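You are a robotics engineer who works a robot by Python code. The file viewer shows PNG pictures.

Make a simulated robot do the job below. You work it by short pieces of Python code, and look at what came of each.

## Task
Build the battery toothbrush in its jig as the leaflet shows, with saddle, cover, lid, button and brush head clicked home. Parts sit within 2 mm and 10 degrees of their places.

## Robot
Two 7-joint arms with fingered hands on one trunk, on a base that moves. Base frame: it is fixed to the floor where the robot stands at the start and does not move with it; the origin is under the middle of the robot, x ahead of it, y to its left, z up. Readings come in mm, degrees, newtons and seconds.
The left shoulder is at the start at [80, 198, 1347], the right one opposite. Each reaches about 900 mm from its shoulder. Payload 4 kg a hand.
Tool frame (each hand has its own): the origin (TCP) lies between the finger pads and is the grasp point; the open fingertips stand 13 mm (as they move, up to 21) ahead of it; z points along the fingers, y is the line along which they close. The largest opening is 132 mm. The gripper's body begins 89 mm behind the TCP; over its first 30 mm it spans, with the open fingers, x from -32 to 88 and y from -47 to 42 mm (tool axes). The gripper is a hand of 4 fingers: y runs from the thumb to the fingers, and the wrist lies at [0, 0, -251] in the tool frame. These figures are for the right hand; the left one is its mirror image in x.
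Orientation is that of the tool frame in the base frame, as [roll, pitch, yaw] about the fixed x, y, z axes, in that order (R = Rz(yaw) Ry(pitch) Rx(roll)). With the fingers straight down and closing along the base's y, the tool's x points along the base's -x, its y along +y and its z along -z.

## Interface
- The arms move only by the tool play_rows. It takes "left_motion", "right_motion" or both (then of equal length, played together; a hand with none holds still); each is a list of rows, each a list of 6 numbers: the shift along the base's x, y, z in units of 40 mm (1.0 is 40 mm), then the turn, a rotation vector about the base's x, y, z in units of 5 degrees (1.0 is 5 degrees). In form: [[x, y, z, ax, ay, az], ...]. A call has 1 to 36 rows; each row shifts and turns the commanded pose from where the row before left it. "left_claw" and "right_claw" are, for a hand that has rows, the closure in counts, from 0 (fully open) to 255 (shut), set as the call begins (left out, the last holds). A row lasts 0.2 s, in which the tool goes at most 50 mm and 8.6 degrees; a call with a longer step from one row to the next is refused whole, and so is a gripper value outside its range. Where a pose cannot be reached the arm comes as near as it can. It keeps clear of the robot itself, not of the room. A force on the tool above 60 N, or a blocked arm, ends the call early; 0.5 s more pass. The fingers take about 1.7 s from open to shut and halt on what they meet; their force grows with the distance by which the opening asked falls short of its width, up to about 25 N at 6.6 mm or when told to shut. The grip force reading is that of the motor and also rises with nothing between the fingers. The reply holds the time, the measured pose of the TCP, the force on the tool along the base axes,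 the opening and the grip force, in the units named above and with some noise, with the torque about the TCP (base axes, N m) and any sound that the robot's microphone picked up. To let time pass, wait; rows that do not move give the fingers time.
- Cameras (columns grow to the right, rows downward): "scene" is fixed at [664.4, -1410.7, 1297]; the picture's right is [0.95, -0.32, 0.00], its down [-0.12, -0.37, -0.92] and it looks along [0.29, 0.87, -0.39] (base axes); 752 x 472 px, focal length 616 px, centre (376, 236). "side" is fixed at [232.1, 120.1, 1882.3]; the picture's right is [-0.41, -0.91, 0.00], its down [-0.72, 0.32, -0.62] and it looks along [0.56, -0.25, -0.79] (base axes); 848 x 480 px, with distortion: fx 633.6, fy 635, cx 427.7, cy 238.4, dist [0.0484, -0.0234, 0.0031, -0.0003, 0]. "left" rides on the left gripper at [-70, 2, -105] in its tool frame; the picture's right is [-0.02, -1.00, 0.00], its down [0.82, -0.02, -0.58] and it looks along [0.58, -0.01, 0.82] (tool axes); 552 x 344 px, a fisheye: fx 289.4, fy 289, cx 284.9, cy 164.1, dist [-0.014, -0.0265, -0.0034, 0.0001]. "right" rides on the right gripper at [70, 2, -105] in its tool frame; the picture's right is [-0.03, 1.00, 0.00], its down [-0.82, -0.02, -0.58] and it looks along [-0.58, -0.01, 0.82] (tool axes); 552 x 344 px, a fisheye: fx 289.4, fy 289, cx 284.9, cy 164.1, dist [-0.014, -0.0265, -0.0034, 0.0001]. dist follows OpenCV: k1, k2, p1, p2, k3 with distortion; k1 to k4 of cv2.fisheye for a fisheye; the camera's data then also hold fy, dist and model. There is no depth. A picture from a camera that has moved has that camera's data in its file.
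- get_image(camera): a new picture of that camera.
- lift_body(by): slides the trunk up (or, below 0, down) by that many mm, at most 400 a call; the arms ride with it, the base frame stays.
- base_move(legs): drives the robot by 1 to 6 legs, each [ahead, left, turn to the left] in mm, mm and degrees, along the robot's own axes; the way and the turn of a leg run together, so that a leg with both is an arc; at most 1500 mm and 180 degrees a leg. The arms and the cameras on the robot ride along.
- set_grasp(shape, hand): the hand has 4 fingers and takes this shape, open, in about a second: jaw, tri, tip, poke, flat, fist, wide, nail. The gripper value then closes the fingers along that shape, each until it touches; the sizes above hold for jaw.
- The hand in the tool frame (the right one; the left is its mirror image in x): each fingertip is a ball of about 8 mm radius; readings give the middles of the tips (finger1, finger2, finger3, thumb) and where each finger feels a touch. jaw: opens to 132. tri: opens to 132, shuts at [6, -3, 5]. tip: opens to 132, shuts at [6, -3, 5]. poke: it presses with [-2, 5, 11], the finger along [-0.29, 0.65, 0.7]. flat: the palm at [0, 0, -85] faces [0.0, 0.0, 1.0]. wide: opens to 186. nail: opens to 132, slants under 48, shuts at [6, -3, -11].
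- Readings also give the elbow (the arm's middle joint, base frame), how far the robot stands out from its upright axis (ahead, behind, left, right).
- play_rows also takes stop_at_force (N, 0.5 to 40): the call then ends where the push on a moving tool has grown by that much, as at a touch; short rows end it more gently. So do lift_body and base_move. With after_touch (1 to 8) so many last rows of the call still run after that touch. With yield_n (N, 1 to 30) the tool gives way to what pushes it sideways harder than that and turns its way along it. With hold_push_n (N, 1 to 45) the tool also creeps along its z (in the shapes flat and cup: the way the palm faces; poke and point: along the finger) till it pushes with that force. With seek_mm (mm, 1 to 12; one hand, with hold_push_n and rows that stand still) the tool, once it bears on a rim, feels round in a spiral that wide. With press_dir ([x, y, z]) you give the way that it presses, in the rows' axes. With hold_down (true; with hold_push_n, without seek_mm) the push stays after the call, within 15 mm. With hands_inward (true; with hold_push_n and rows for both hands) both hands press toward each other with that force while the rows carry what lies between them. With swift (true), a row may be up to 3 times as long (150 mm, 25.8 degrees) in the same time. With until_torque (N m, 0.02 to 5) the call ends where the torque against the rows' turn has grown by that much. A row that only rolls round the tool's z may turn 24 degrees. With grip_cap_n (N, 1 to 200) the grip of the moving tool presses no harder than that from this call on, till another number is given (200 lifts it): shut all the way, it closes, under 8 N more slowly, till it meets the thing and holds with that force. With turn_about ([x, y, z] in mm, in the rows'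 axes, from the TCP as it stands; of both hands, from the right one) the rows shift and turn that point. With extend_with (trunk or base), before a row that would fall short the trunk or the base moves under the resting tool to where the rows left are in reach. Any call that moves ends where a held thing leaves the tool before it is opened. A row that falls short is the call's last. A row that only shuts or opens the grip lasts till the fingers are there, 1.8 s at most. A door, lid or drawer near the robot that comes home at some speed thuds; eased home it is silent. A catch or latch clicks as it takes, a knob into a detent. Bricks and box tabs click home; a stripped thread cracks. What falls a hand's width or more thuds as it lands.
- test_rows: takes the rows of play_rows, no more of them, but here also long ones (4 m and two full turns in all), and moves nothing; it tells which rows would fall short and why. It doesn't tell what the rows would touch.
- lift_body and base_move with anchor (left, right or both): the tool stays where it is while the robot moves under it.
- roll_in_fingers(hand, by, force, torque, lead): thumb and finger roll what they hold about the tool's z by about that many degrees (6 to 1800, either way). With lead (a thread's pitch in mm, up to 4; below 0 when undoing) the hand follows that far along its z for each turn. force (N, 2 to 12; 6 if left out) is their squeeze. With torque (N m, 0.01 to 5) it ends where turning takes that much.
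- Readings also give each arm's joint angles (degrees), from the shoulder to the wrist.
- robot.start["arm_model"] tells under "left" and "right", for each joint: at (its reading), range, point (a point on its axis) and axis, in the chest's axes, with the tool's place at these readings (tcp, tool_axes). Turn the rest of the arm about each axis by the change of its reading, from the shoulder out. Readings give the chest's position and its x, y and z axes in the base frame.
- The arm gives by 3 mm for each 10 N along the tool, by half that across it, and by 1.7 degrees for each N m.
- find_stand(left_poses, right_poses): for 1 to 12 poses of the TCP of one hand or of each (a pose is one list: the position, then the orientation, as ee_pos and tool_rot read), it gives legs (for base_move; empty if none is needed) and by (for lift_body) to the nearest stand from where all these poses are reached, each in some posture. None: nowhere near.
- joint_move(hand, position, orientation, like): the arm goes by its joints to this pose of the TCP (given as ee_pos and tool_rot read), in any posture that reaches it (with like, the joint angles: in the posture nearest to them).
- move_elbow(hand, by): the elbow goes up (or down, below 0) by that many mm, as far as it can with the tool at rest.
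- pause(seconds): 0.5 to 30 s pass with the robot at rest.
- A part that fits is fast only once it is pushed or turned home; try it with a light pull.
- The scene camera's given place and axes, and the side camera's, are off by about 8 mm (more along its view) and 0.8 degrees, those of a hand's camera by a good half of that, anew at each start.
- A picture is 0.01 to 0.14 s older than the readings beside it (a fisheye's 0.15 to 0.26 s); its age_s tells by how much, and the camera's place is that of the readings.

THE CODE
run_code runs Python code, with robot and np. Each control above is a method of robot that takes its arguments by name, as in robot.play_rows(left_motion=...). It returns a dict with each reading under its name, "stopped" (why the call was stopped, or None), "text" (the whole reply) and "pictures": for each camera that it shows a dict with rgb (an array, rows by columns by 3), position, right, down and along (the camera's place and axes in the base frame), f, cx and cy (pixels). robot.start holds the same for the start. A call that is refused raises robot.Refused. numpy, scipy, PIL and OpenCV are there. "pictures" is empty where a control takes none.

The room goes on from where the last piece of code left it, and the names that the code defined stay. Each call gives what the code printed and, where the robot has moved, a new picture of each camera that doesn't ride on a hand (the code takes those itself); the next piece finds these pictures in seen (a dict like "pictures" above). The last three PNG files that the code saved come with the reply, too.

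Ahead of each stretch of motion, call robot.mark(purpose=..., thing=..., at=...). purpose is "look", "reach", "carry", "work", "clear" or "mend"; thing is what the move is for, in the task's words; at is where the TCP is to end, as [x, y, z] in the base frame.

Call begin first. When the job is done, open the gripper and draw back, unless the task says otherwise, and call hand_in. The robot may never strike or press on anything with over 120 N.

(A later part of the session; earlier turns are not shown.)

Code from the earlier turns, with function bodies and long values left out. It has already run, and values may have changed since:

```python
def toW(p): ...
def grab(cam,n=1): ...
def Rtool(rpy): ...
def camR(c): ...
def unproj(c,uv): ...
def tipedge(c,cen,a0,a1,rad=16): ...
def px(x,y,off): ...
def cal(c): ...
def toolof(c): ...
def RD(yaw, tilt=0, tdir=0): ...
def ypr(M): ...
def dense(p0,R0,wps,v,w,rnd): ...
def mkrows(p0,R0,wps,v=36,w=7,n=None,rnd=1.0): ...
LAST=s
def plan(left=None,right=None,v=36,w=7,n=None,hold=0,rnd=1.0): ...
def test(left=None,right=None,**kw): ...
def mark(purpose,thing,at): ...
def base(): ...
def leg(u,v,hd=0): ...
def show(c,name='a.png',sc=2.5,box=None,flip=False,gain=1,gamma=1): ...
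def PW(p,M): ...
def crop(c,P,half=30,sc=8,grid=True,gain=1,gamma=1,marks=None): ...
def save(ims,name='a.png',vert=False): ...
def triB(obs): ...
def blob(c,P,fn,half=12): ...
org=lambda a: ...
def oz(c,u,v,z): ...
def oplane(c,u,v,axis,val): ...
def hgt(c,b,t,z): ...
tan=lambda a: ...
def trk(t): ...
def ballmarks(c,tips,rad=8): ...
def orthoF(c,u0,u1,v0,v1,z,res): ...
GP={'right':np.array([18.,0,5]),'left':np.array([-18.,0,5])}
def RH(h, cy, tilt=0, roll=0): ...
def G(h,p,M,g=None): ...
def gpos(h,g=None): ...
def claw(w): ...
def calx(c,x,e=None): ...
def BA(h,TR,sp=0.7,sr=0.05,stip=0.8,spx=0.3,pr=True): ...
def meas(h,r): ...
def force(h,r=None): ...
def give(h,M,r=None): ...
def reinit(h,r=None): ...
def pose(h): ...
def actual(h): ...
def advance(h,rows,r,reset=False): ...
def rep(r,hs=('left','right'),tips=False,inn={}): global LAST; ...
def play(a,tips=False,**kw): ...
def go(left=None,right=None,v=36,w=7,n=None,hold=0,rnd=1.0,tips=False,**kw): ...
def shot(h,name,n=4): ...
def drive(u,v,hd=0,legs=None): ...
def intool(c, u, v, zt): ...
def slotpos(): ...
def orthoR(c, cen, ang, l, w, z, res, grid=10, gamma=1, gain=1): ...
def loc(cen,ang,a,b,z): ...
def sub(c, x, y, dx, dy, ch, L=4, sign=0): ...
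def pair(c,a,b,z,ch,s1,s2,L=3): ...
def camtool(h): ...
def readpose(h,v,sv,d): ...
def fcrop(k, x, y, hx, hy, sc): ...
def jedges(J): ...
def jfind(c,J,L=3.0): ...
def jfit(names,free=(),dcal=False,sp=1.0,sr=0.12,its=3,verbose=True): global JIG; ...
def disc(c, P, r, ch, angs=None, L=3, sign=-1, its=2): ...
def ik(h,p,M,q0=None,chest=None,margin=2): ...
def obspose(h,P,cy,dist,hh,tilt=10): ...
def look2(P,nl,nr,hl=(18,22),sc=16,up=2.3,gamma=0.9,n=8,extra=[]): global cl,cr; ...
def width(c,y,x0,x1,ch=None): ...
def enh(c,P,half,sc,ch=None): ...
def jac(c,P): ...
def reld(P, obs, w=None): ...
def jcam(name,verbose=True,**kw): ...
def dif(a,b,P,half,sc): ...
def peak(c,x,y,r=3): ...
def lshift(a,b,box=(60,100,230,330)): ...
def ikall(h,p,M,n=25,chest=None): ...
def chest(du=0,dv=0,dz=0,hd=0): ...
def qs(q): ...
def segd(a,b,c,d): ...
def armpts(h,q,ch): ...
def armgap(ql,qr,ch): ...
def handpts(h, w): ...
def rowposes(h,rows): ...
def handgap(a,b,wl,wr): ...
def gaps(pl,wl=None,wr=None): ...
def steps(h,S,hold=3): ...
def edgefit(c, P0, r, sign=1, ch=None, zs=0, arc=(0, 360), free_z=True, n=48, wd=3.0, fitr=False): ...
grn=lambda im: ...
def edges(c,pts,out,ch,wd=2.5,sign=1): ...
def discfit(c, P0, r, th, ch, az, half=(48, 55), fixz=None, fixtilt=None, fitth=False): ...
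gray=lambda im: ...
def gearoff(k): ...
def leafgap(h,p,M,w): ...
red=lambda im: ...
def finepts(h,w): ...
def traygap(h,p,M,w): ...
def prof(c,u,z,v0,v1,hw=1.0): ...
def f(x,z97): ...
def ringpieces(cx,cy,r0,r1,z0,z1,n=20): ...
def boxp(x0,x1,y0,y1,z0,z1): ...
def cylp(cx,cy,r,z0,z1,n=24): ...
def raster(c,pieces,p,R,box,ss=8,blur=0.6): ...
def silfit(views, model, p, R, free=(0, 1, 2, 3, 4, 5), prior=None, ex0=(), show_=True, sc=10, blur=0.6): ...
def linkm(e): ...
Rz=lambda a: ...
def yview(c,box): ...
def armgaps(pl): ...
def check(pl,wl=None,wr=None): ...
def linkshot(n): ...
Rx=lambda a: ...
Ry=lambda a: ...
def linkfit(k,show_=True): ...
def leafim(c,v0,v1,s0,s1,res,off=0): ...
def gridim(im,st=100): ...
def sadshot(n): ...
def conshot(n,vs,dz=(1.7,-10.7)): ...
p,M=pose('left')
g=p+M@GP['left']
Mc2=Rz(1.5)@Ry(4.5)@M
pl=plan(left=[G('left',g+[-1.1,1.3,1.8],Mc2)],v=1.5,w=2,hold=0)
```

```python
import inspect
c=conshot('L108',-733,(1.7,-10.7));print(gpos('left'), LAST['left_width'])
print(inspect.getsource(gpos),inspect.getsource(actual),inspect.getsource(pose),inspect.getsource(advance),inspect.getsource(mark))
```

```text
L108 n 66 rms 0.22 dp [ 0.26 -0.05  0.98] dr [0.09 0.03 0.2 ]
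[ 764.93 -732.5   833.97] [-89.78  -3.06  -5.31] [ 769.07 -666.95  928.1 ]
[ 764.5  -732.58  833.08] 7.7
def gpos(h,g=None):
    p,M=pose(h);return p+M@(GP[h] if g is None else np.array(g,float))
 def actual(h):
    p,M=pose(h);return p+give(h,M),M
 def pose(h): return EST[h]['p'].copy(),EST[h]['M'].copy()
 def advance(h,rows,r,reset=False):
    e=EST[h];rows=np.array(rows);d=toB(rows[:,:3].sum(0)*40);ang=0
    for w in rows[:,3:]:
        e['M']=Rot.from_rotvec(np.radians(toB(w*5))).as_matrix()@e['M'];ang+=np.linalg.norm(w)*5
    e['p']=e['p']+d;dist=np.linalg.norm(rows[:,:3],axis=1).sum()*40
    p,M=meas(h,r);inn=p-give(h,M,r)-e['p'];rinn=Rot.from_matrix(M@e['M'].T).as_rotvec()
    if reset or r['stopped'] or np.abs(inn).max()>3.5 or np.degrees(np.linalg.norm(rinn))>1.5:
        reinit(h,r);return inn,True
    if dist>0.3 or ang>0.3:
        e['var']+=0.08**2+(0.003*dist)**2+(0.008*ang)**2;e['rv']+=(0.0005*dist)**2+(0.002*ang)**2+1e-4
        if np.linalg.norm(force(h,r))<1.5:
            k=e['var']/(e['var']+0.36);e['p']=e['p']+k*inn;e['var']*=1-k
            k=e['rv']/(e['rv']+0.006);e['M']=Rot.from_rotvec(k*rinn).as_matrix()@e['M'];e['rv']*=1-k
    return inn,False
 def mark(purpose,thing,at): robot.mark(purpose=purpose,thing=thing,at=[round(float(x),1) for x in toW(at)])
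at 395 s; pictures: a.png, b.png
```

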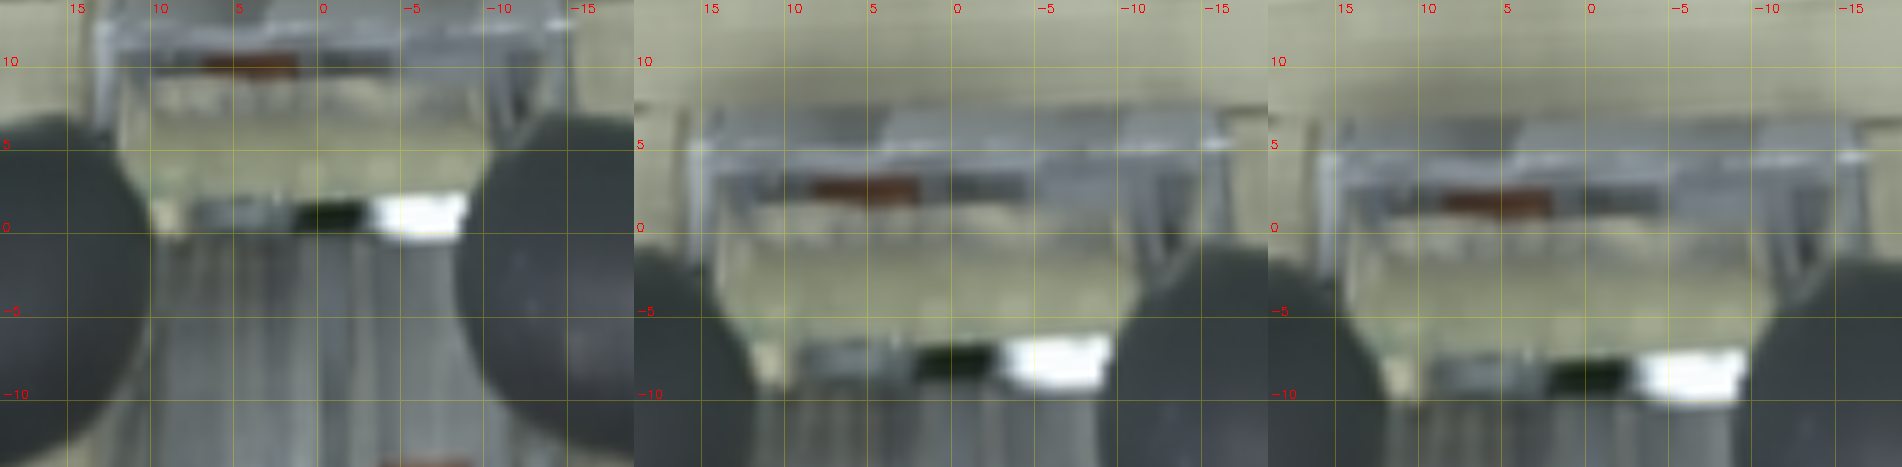

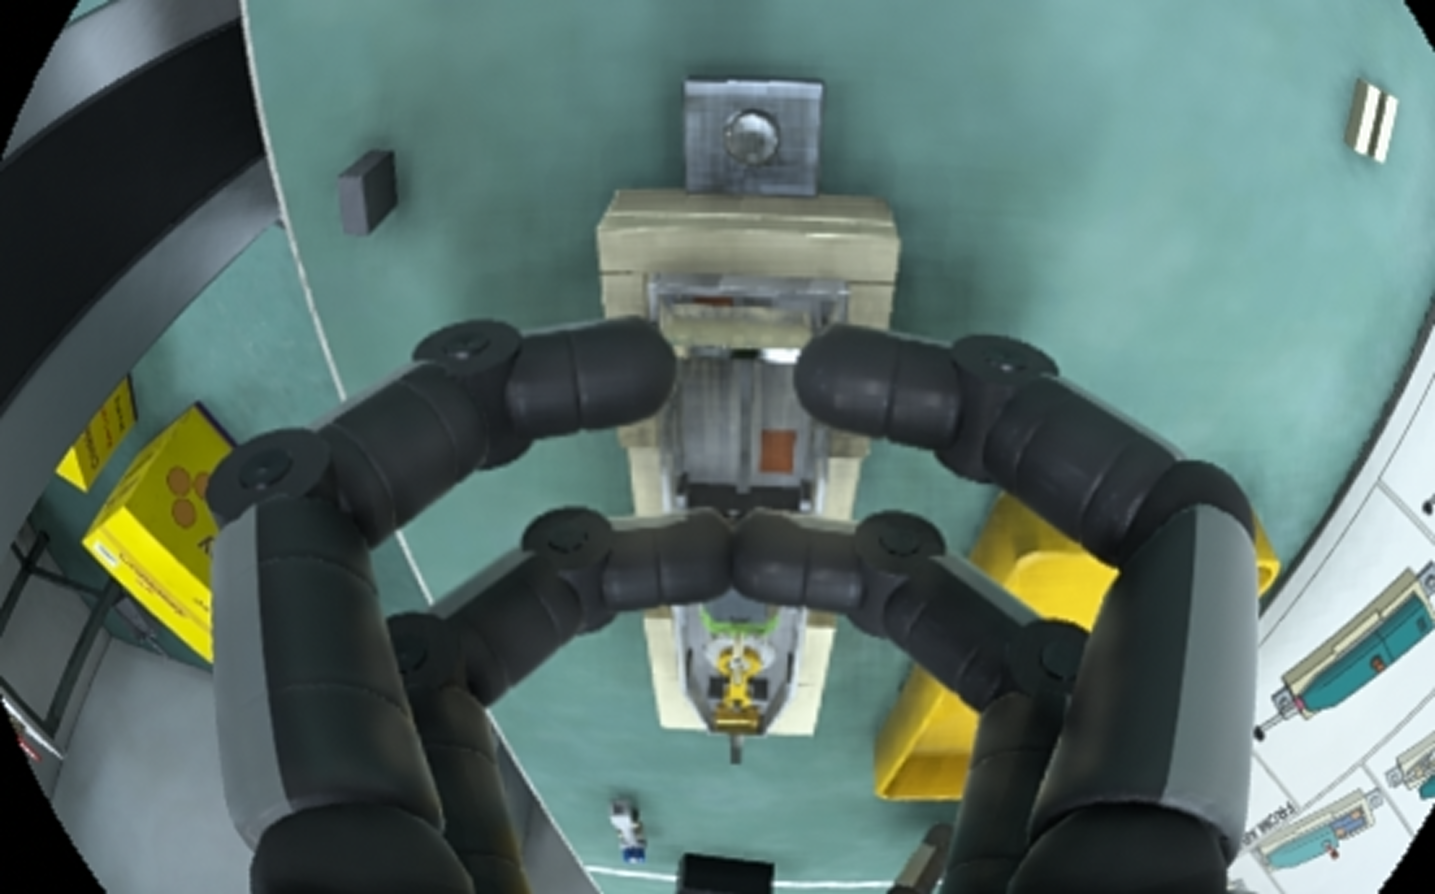

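```python
mark('carry','contact plate',(764.6,-731.7,829))
play(steps('left',[[0.9,0.2,0],[0.9,0.2,0],[0,0,-0.3]],3))
c=conshot('L109',-733,(1.7,-10.7))
```

```text
t 396.2 stopped None []
  left G [ 766.05 -732.16  832.63] ypr [-89.9  -3.   -5.4] inn [-1.1, 0.1, -0.7] F [-0.   0.3  0.1] T [-0.02  0.    0.  ] w 7.7 g 7.1 q [-25 -20  52  80 126 148 -33] touch [[-19.0, 12.2, -4.0], None, None, [-19.2, -10.7, -3.3]]
L109 n 68 rms 0.23 dp [0.59 0.52 1.45] dr [ 0.06 -0.04  0.13]
[ 766.85 -731.56  834.01] [-89.78  -2.99  -5.33] [ 770.87 -665.97  928.13]
at 396 s; pictures: scene, side, a.png, b.png
```

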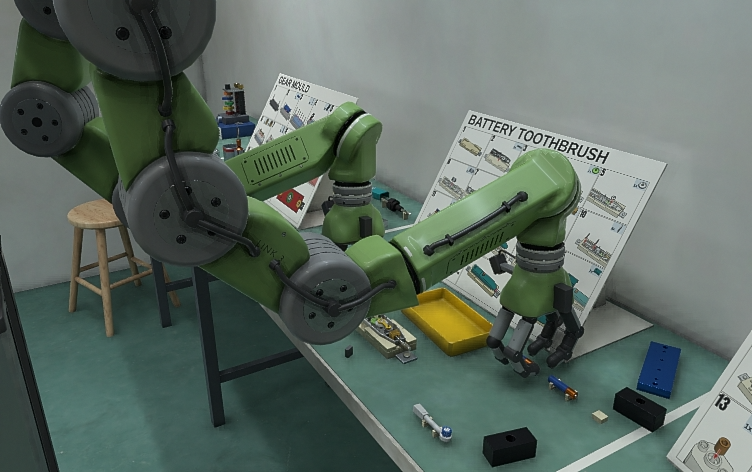

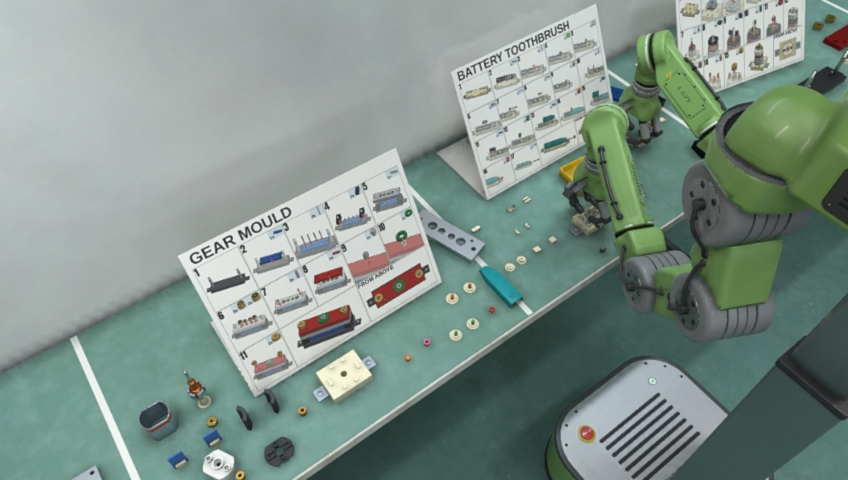

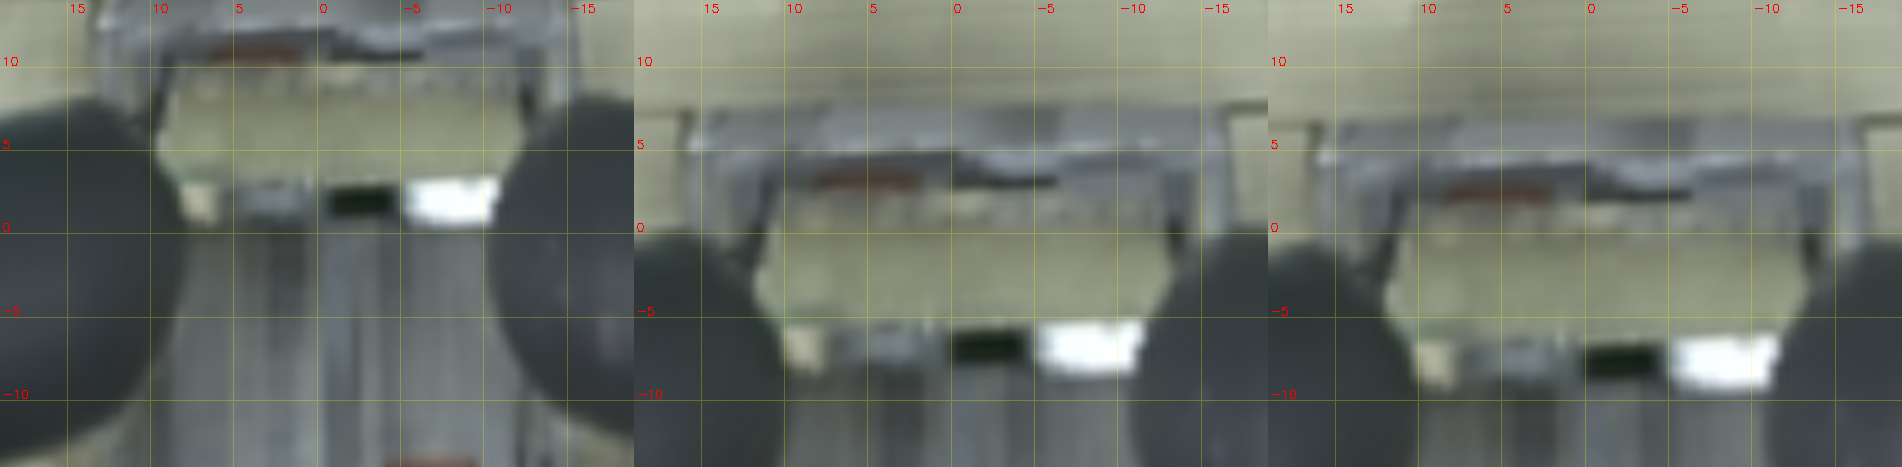

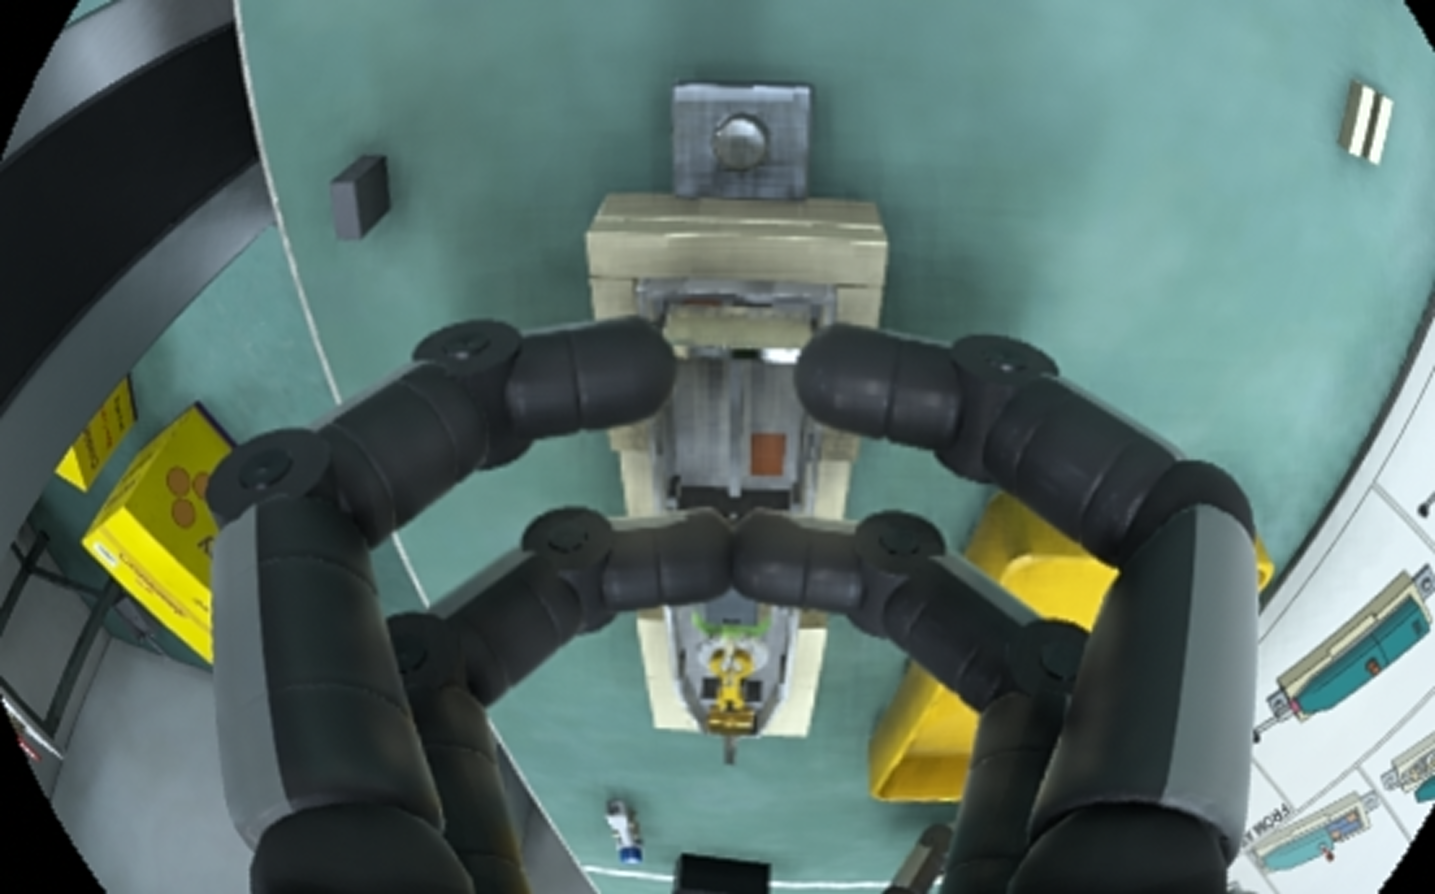

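```python
play(steps('left',[[-0.5,-0.4,-0.2],[0,0,-0.4]],3))
c=conshot('L110',-733,(1.7,-10.7))
```

```text
t 397.5 stopped None []
  left G [ 765.47 -732.46  832.04] ypr [-89.9  -3.   -5.4] inn [-0.3, 0.5, 0.0] F [-0.   0.1 -0.2] T [ 0.02 -0.01 -0.01] w 7.7 g 7.4 q [-25 -20  52  80 126 148 -33] touch [[-18.9, 11.9, -4.6], None, None, [-18.5, -11.5, -3.0]]
L110 n 69 rms 0.25 dp [1.01 0.87 2.1 ] dr [ 0.06 -0.07  0.09]
[ 766.69 -731.5   834.07] [-89.79  -2.96  -5.32] [ 770.66 -665.93  928.2 ]
at 398 s; pictures: scene, side, a.png, b.png
```

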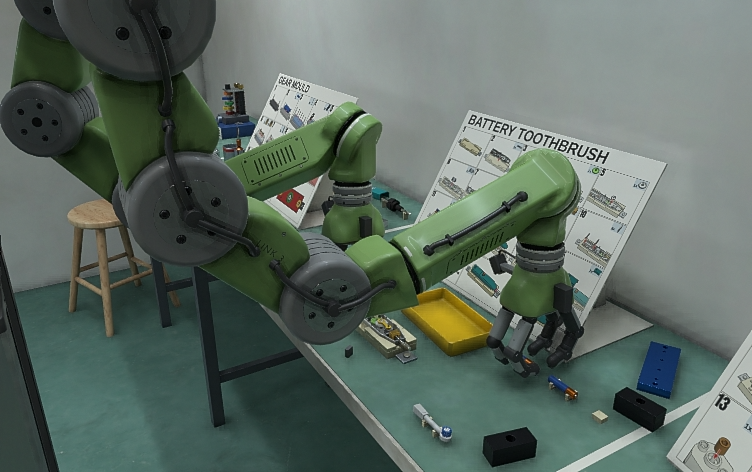

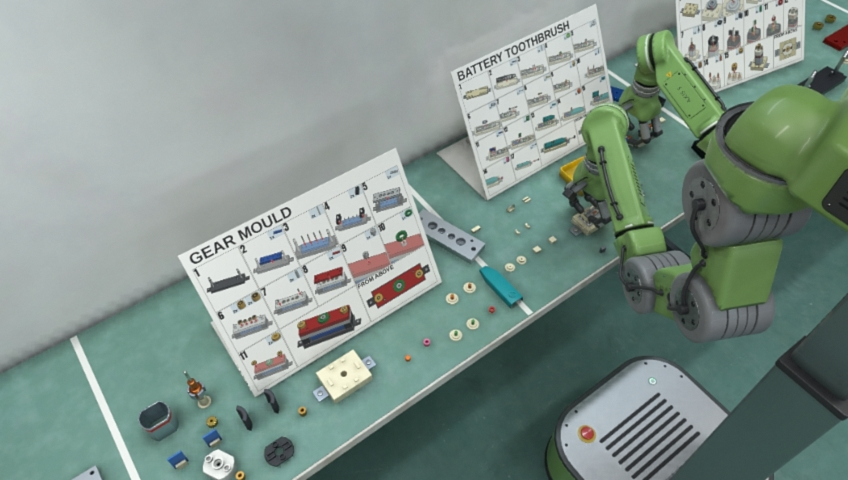

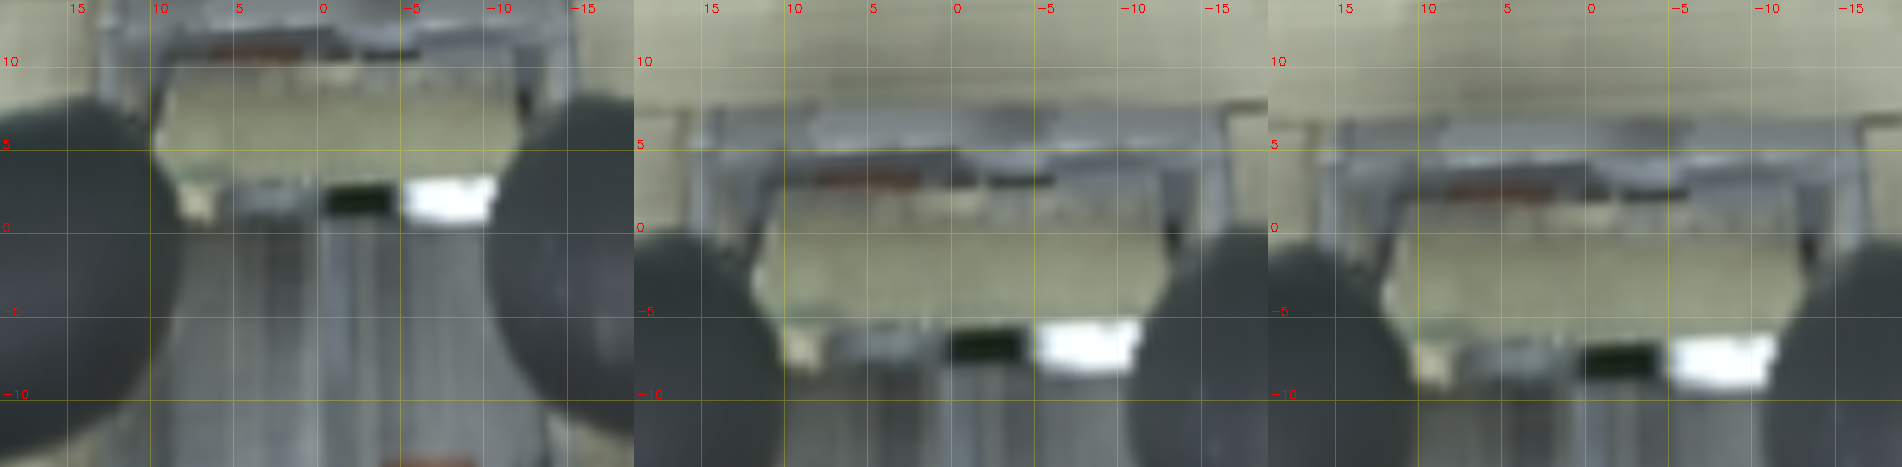

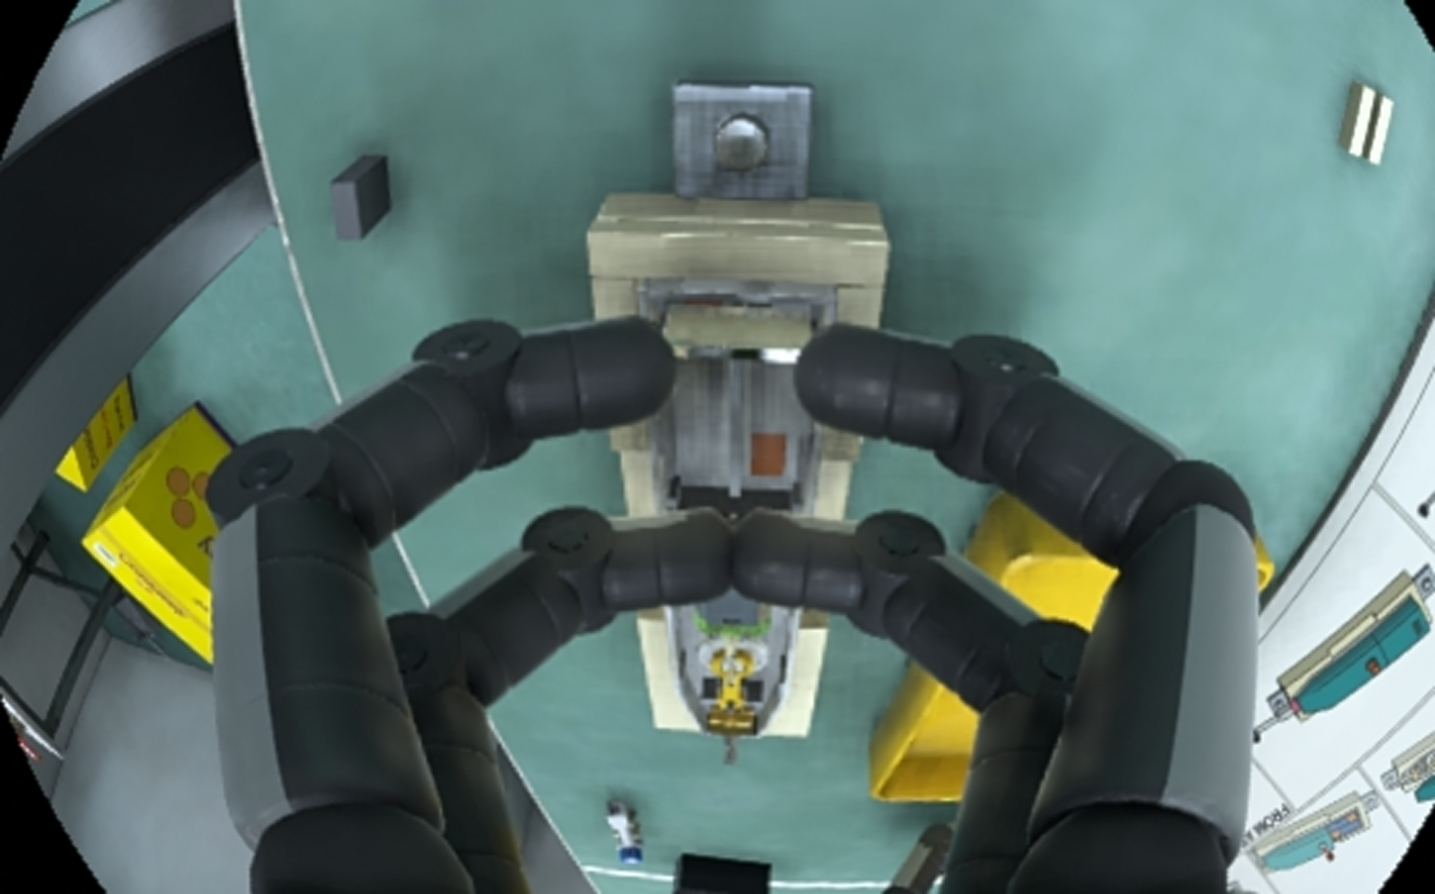

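```python
play(steps('left',[[0,0,-0.45],[0,0,-0.45]],3))
c=conshot('L111',-733,(1.7,-10.7))
```

```text
t 398.6 stopped None []
  left G [ 765.59 -732.57  831.37] ypr [-89.8  -3.   -5.4] inn [0.8, -0.7, 1.3] F [-0.6 -0.   0.4] T [0.04 0.01 0.05] w 7.8 g 7.3 q [-25 -20  52  80 126 148 -33] touch [[-18.4, 11.6, -4.0], None, None, [-18.6, -10.9, -3.7]]
L111 n 69 rms 0.25 dp [ 1.09 -0.21  1.72] dr [ 0.07 -0.17  0.05]
[ 767.01 -732.68  832.99] [-89.81  -2.85  -5.31] [ 770.81 -667.14  927.15]
at 399 s; pictures: scene, side, a.png, b.png
```

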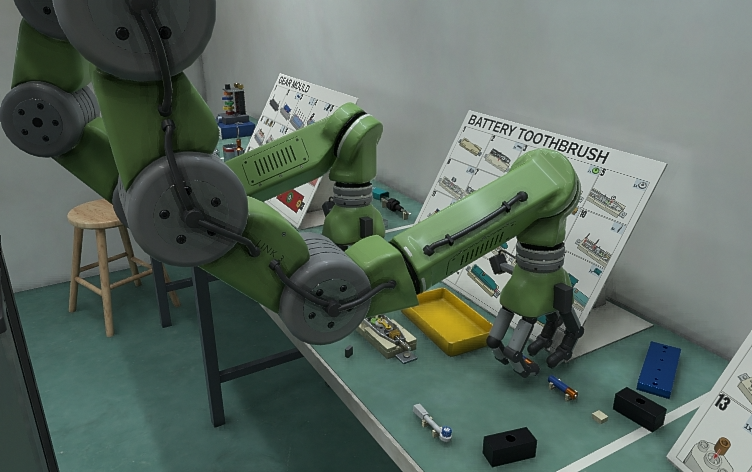

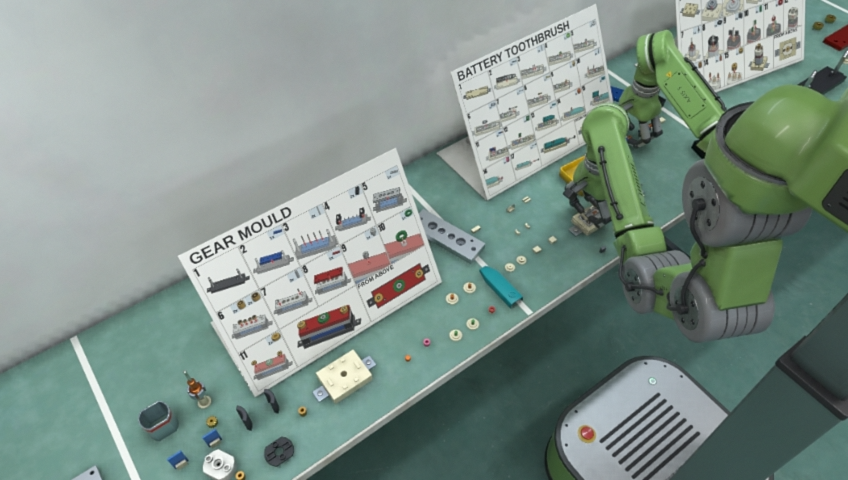

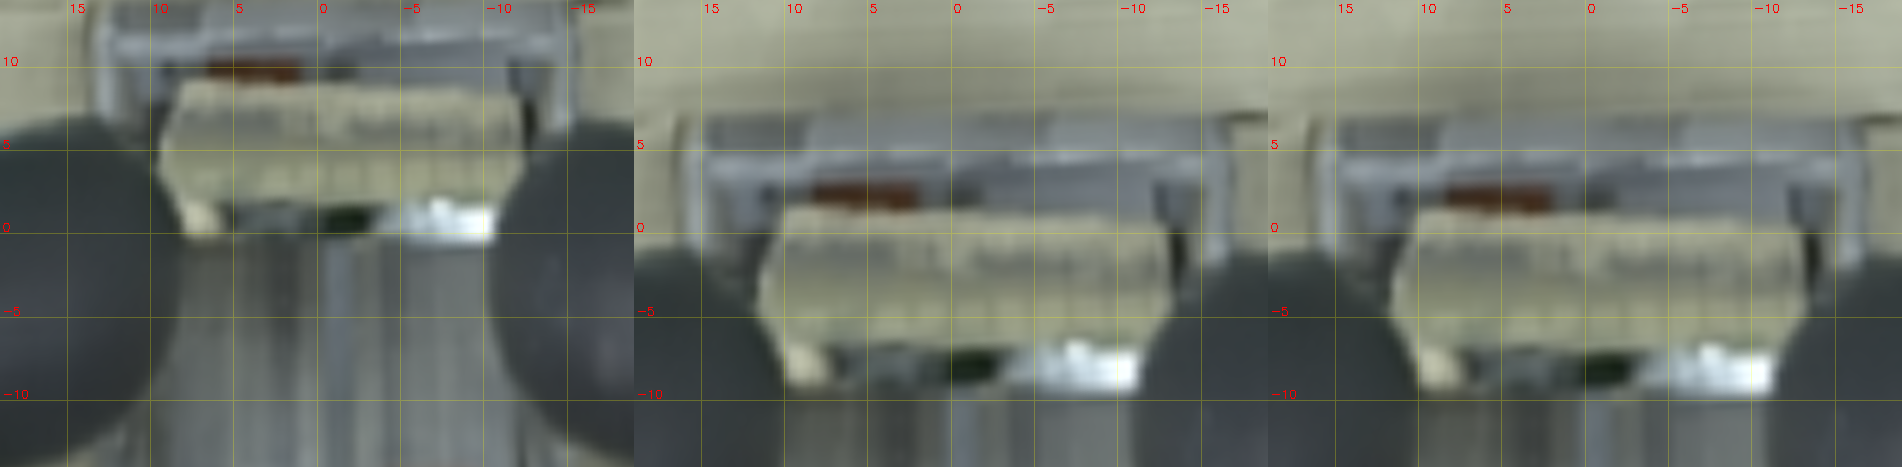

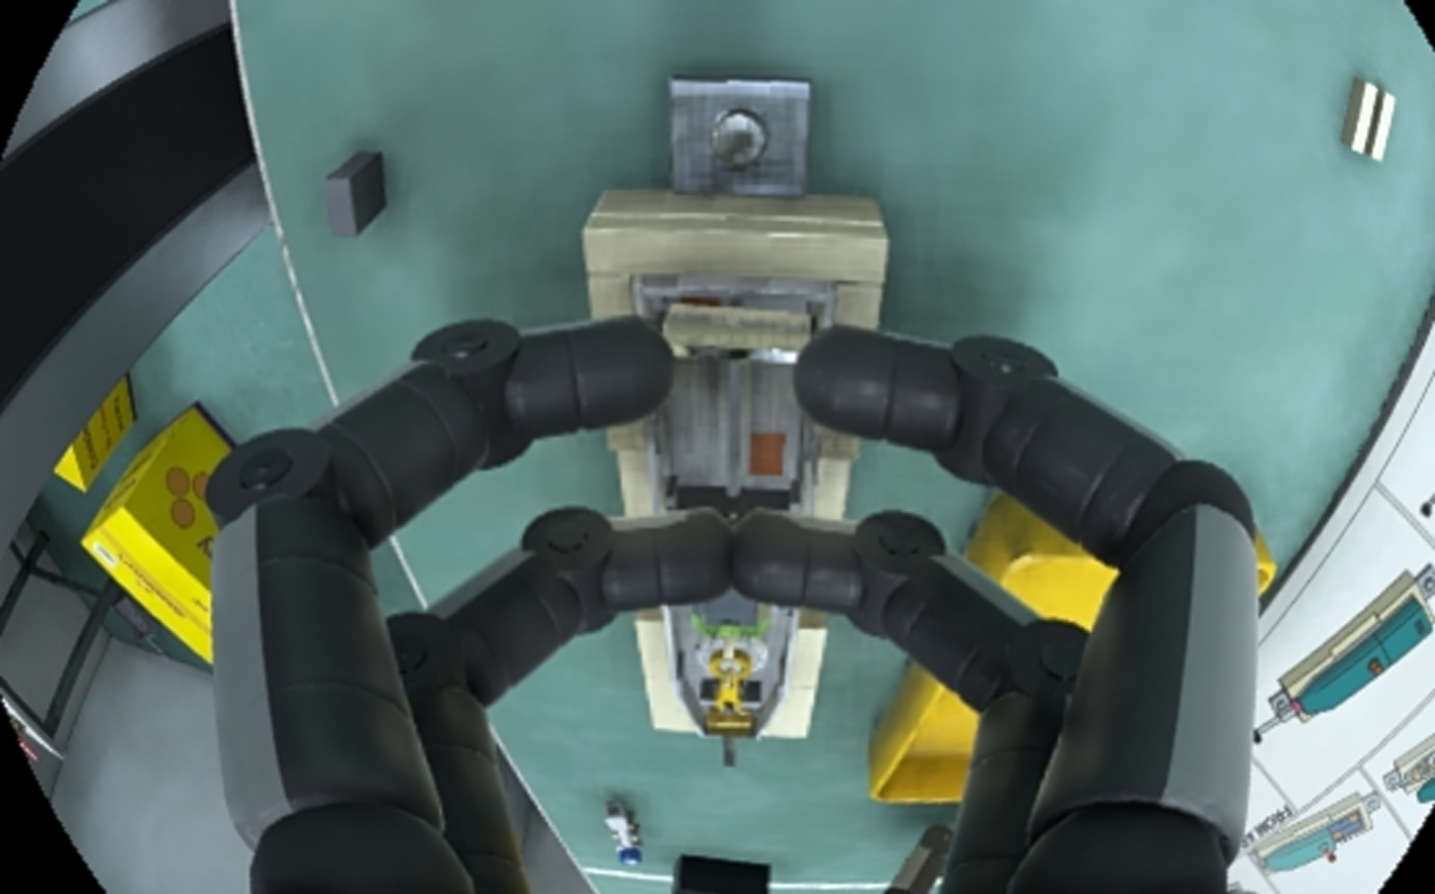

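```python
play(steps('left',[[-0.6,0.2,0],[-0.6,0.2,0]],3))
c=conshot('L112',-733,(1.7,-10.7))
```

```text
t 399.7 stopped None []
  left G [ 764.55 -732.26  831.4 ] ypr [-89.8  -3.   -5.4] inn [1.0, -0.6, 0.2] F [ 0.5 -0.4  1.2] T [-0.01 -0.01  0.  ] w 7.5 g 6.9 q [-25 -20  52  80 126 148 -33] touch [[-18.5, 11.8, -3.2], None, None, [-18.8, -11.1, -2.8]]
L112 n 70 rms 0.3 dp [1.2  0.02 1.61] dr [ 0.08 -0.04  0.02]
[ 765.83 -732.11  832.92] [-89.79  -2.99  -5.29] [ 769.86 -666.61  927.09]
at 400 s; pictures: scene, side, a.png, b.png
```

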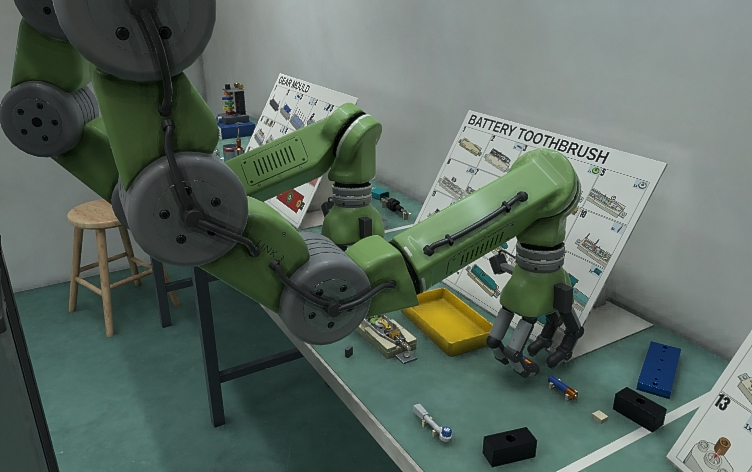

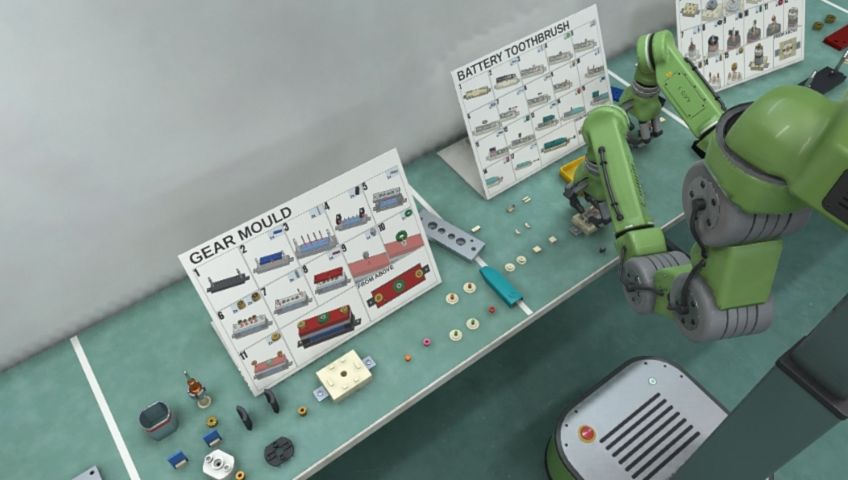

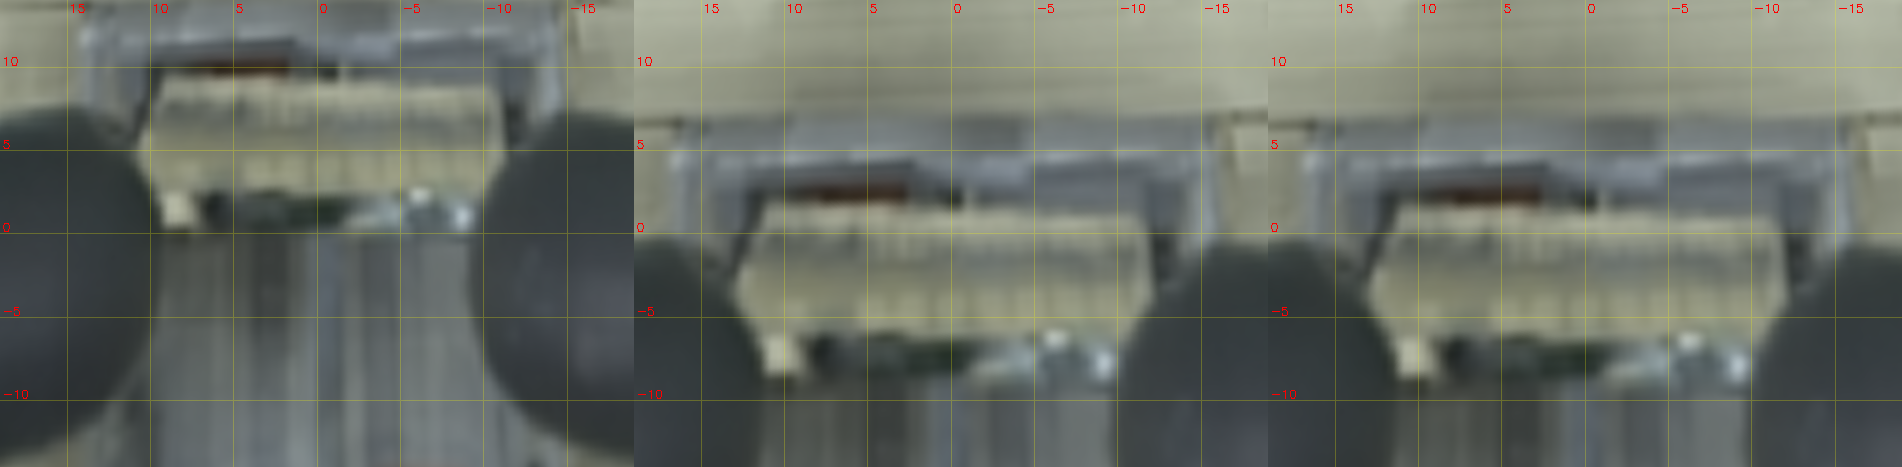

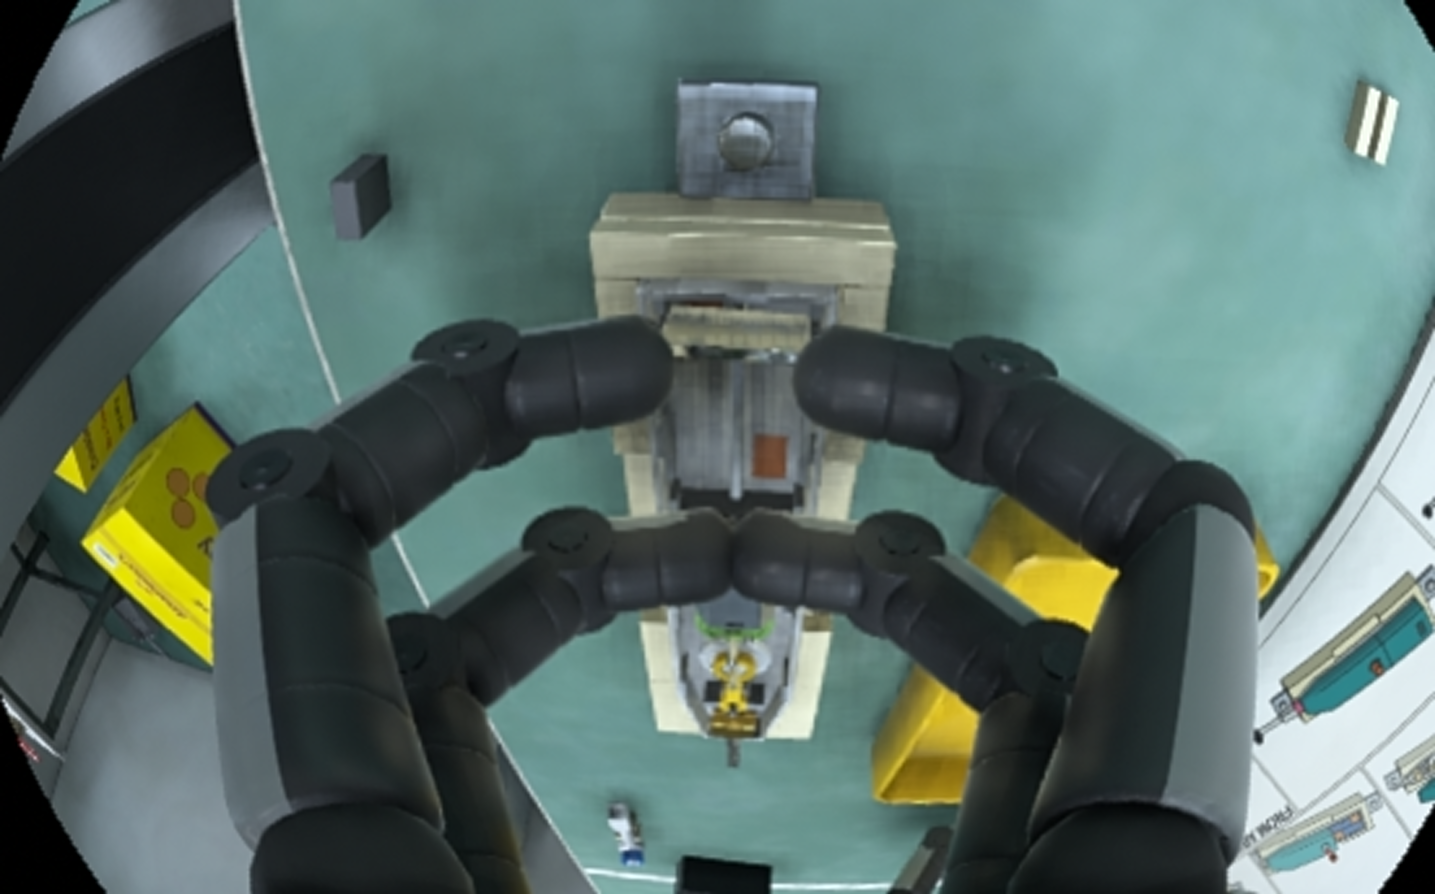

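```python
play(steps('left',[[-0.4,0.1,0.1],[-0.4,0.1,0.1]],3))
c=conshot('L113',-733,(1.7,-10.7))
```

```text
t 400.8 stopped None []
  left G [ 763.78 -732.22  831.59] ypr [-89.8  -3.   -5.4] inn [0.2, -1.0, -0.1] F [1.2 0.4 0.2] T [-0.   -0.01 -0.01] w 7.5 g 7.2 q [-25 -20  52  81 126 148 -32] touch [[-18.1, 12.2, -3.5], None, None, [-19.6, -11.9, -2.6]]
L113 n 68 rms 0.22 dp [ 0.75 -0.34  0.72] dr [ 0.1  -0.09  0.01]
[ 764.68 -732.39  832.18] [-89.82  -2.93  -5.26] [ 768.63 -666.93  926.38]
at 401 s; pictures: scene, side, a.png, b.png
```

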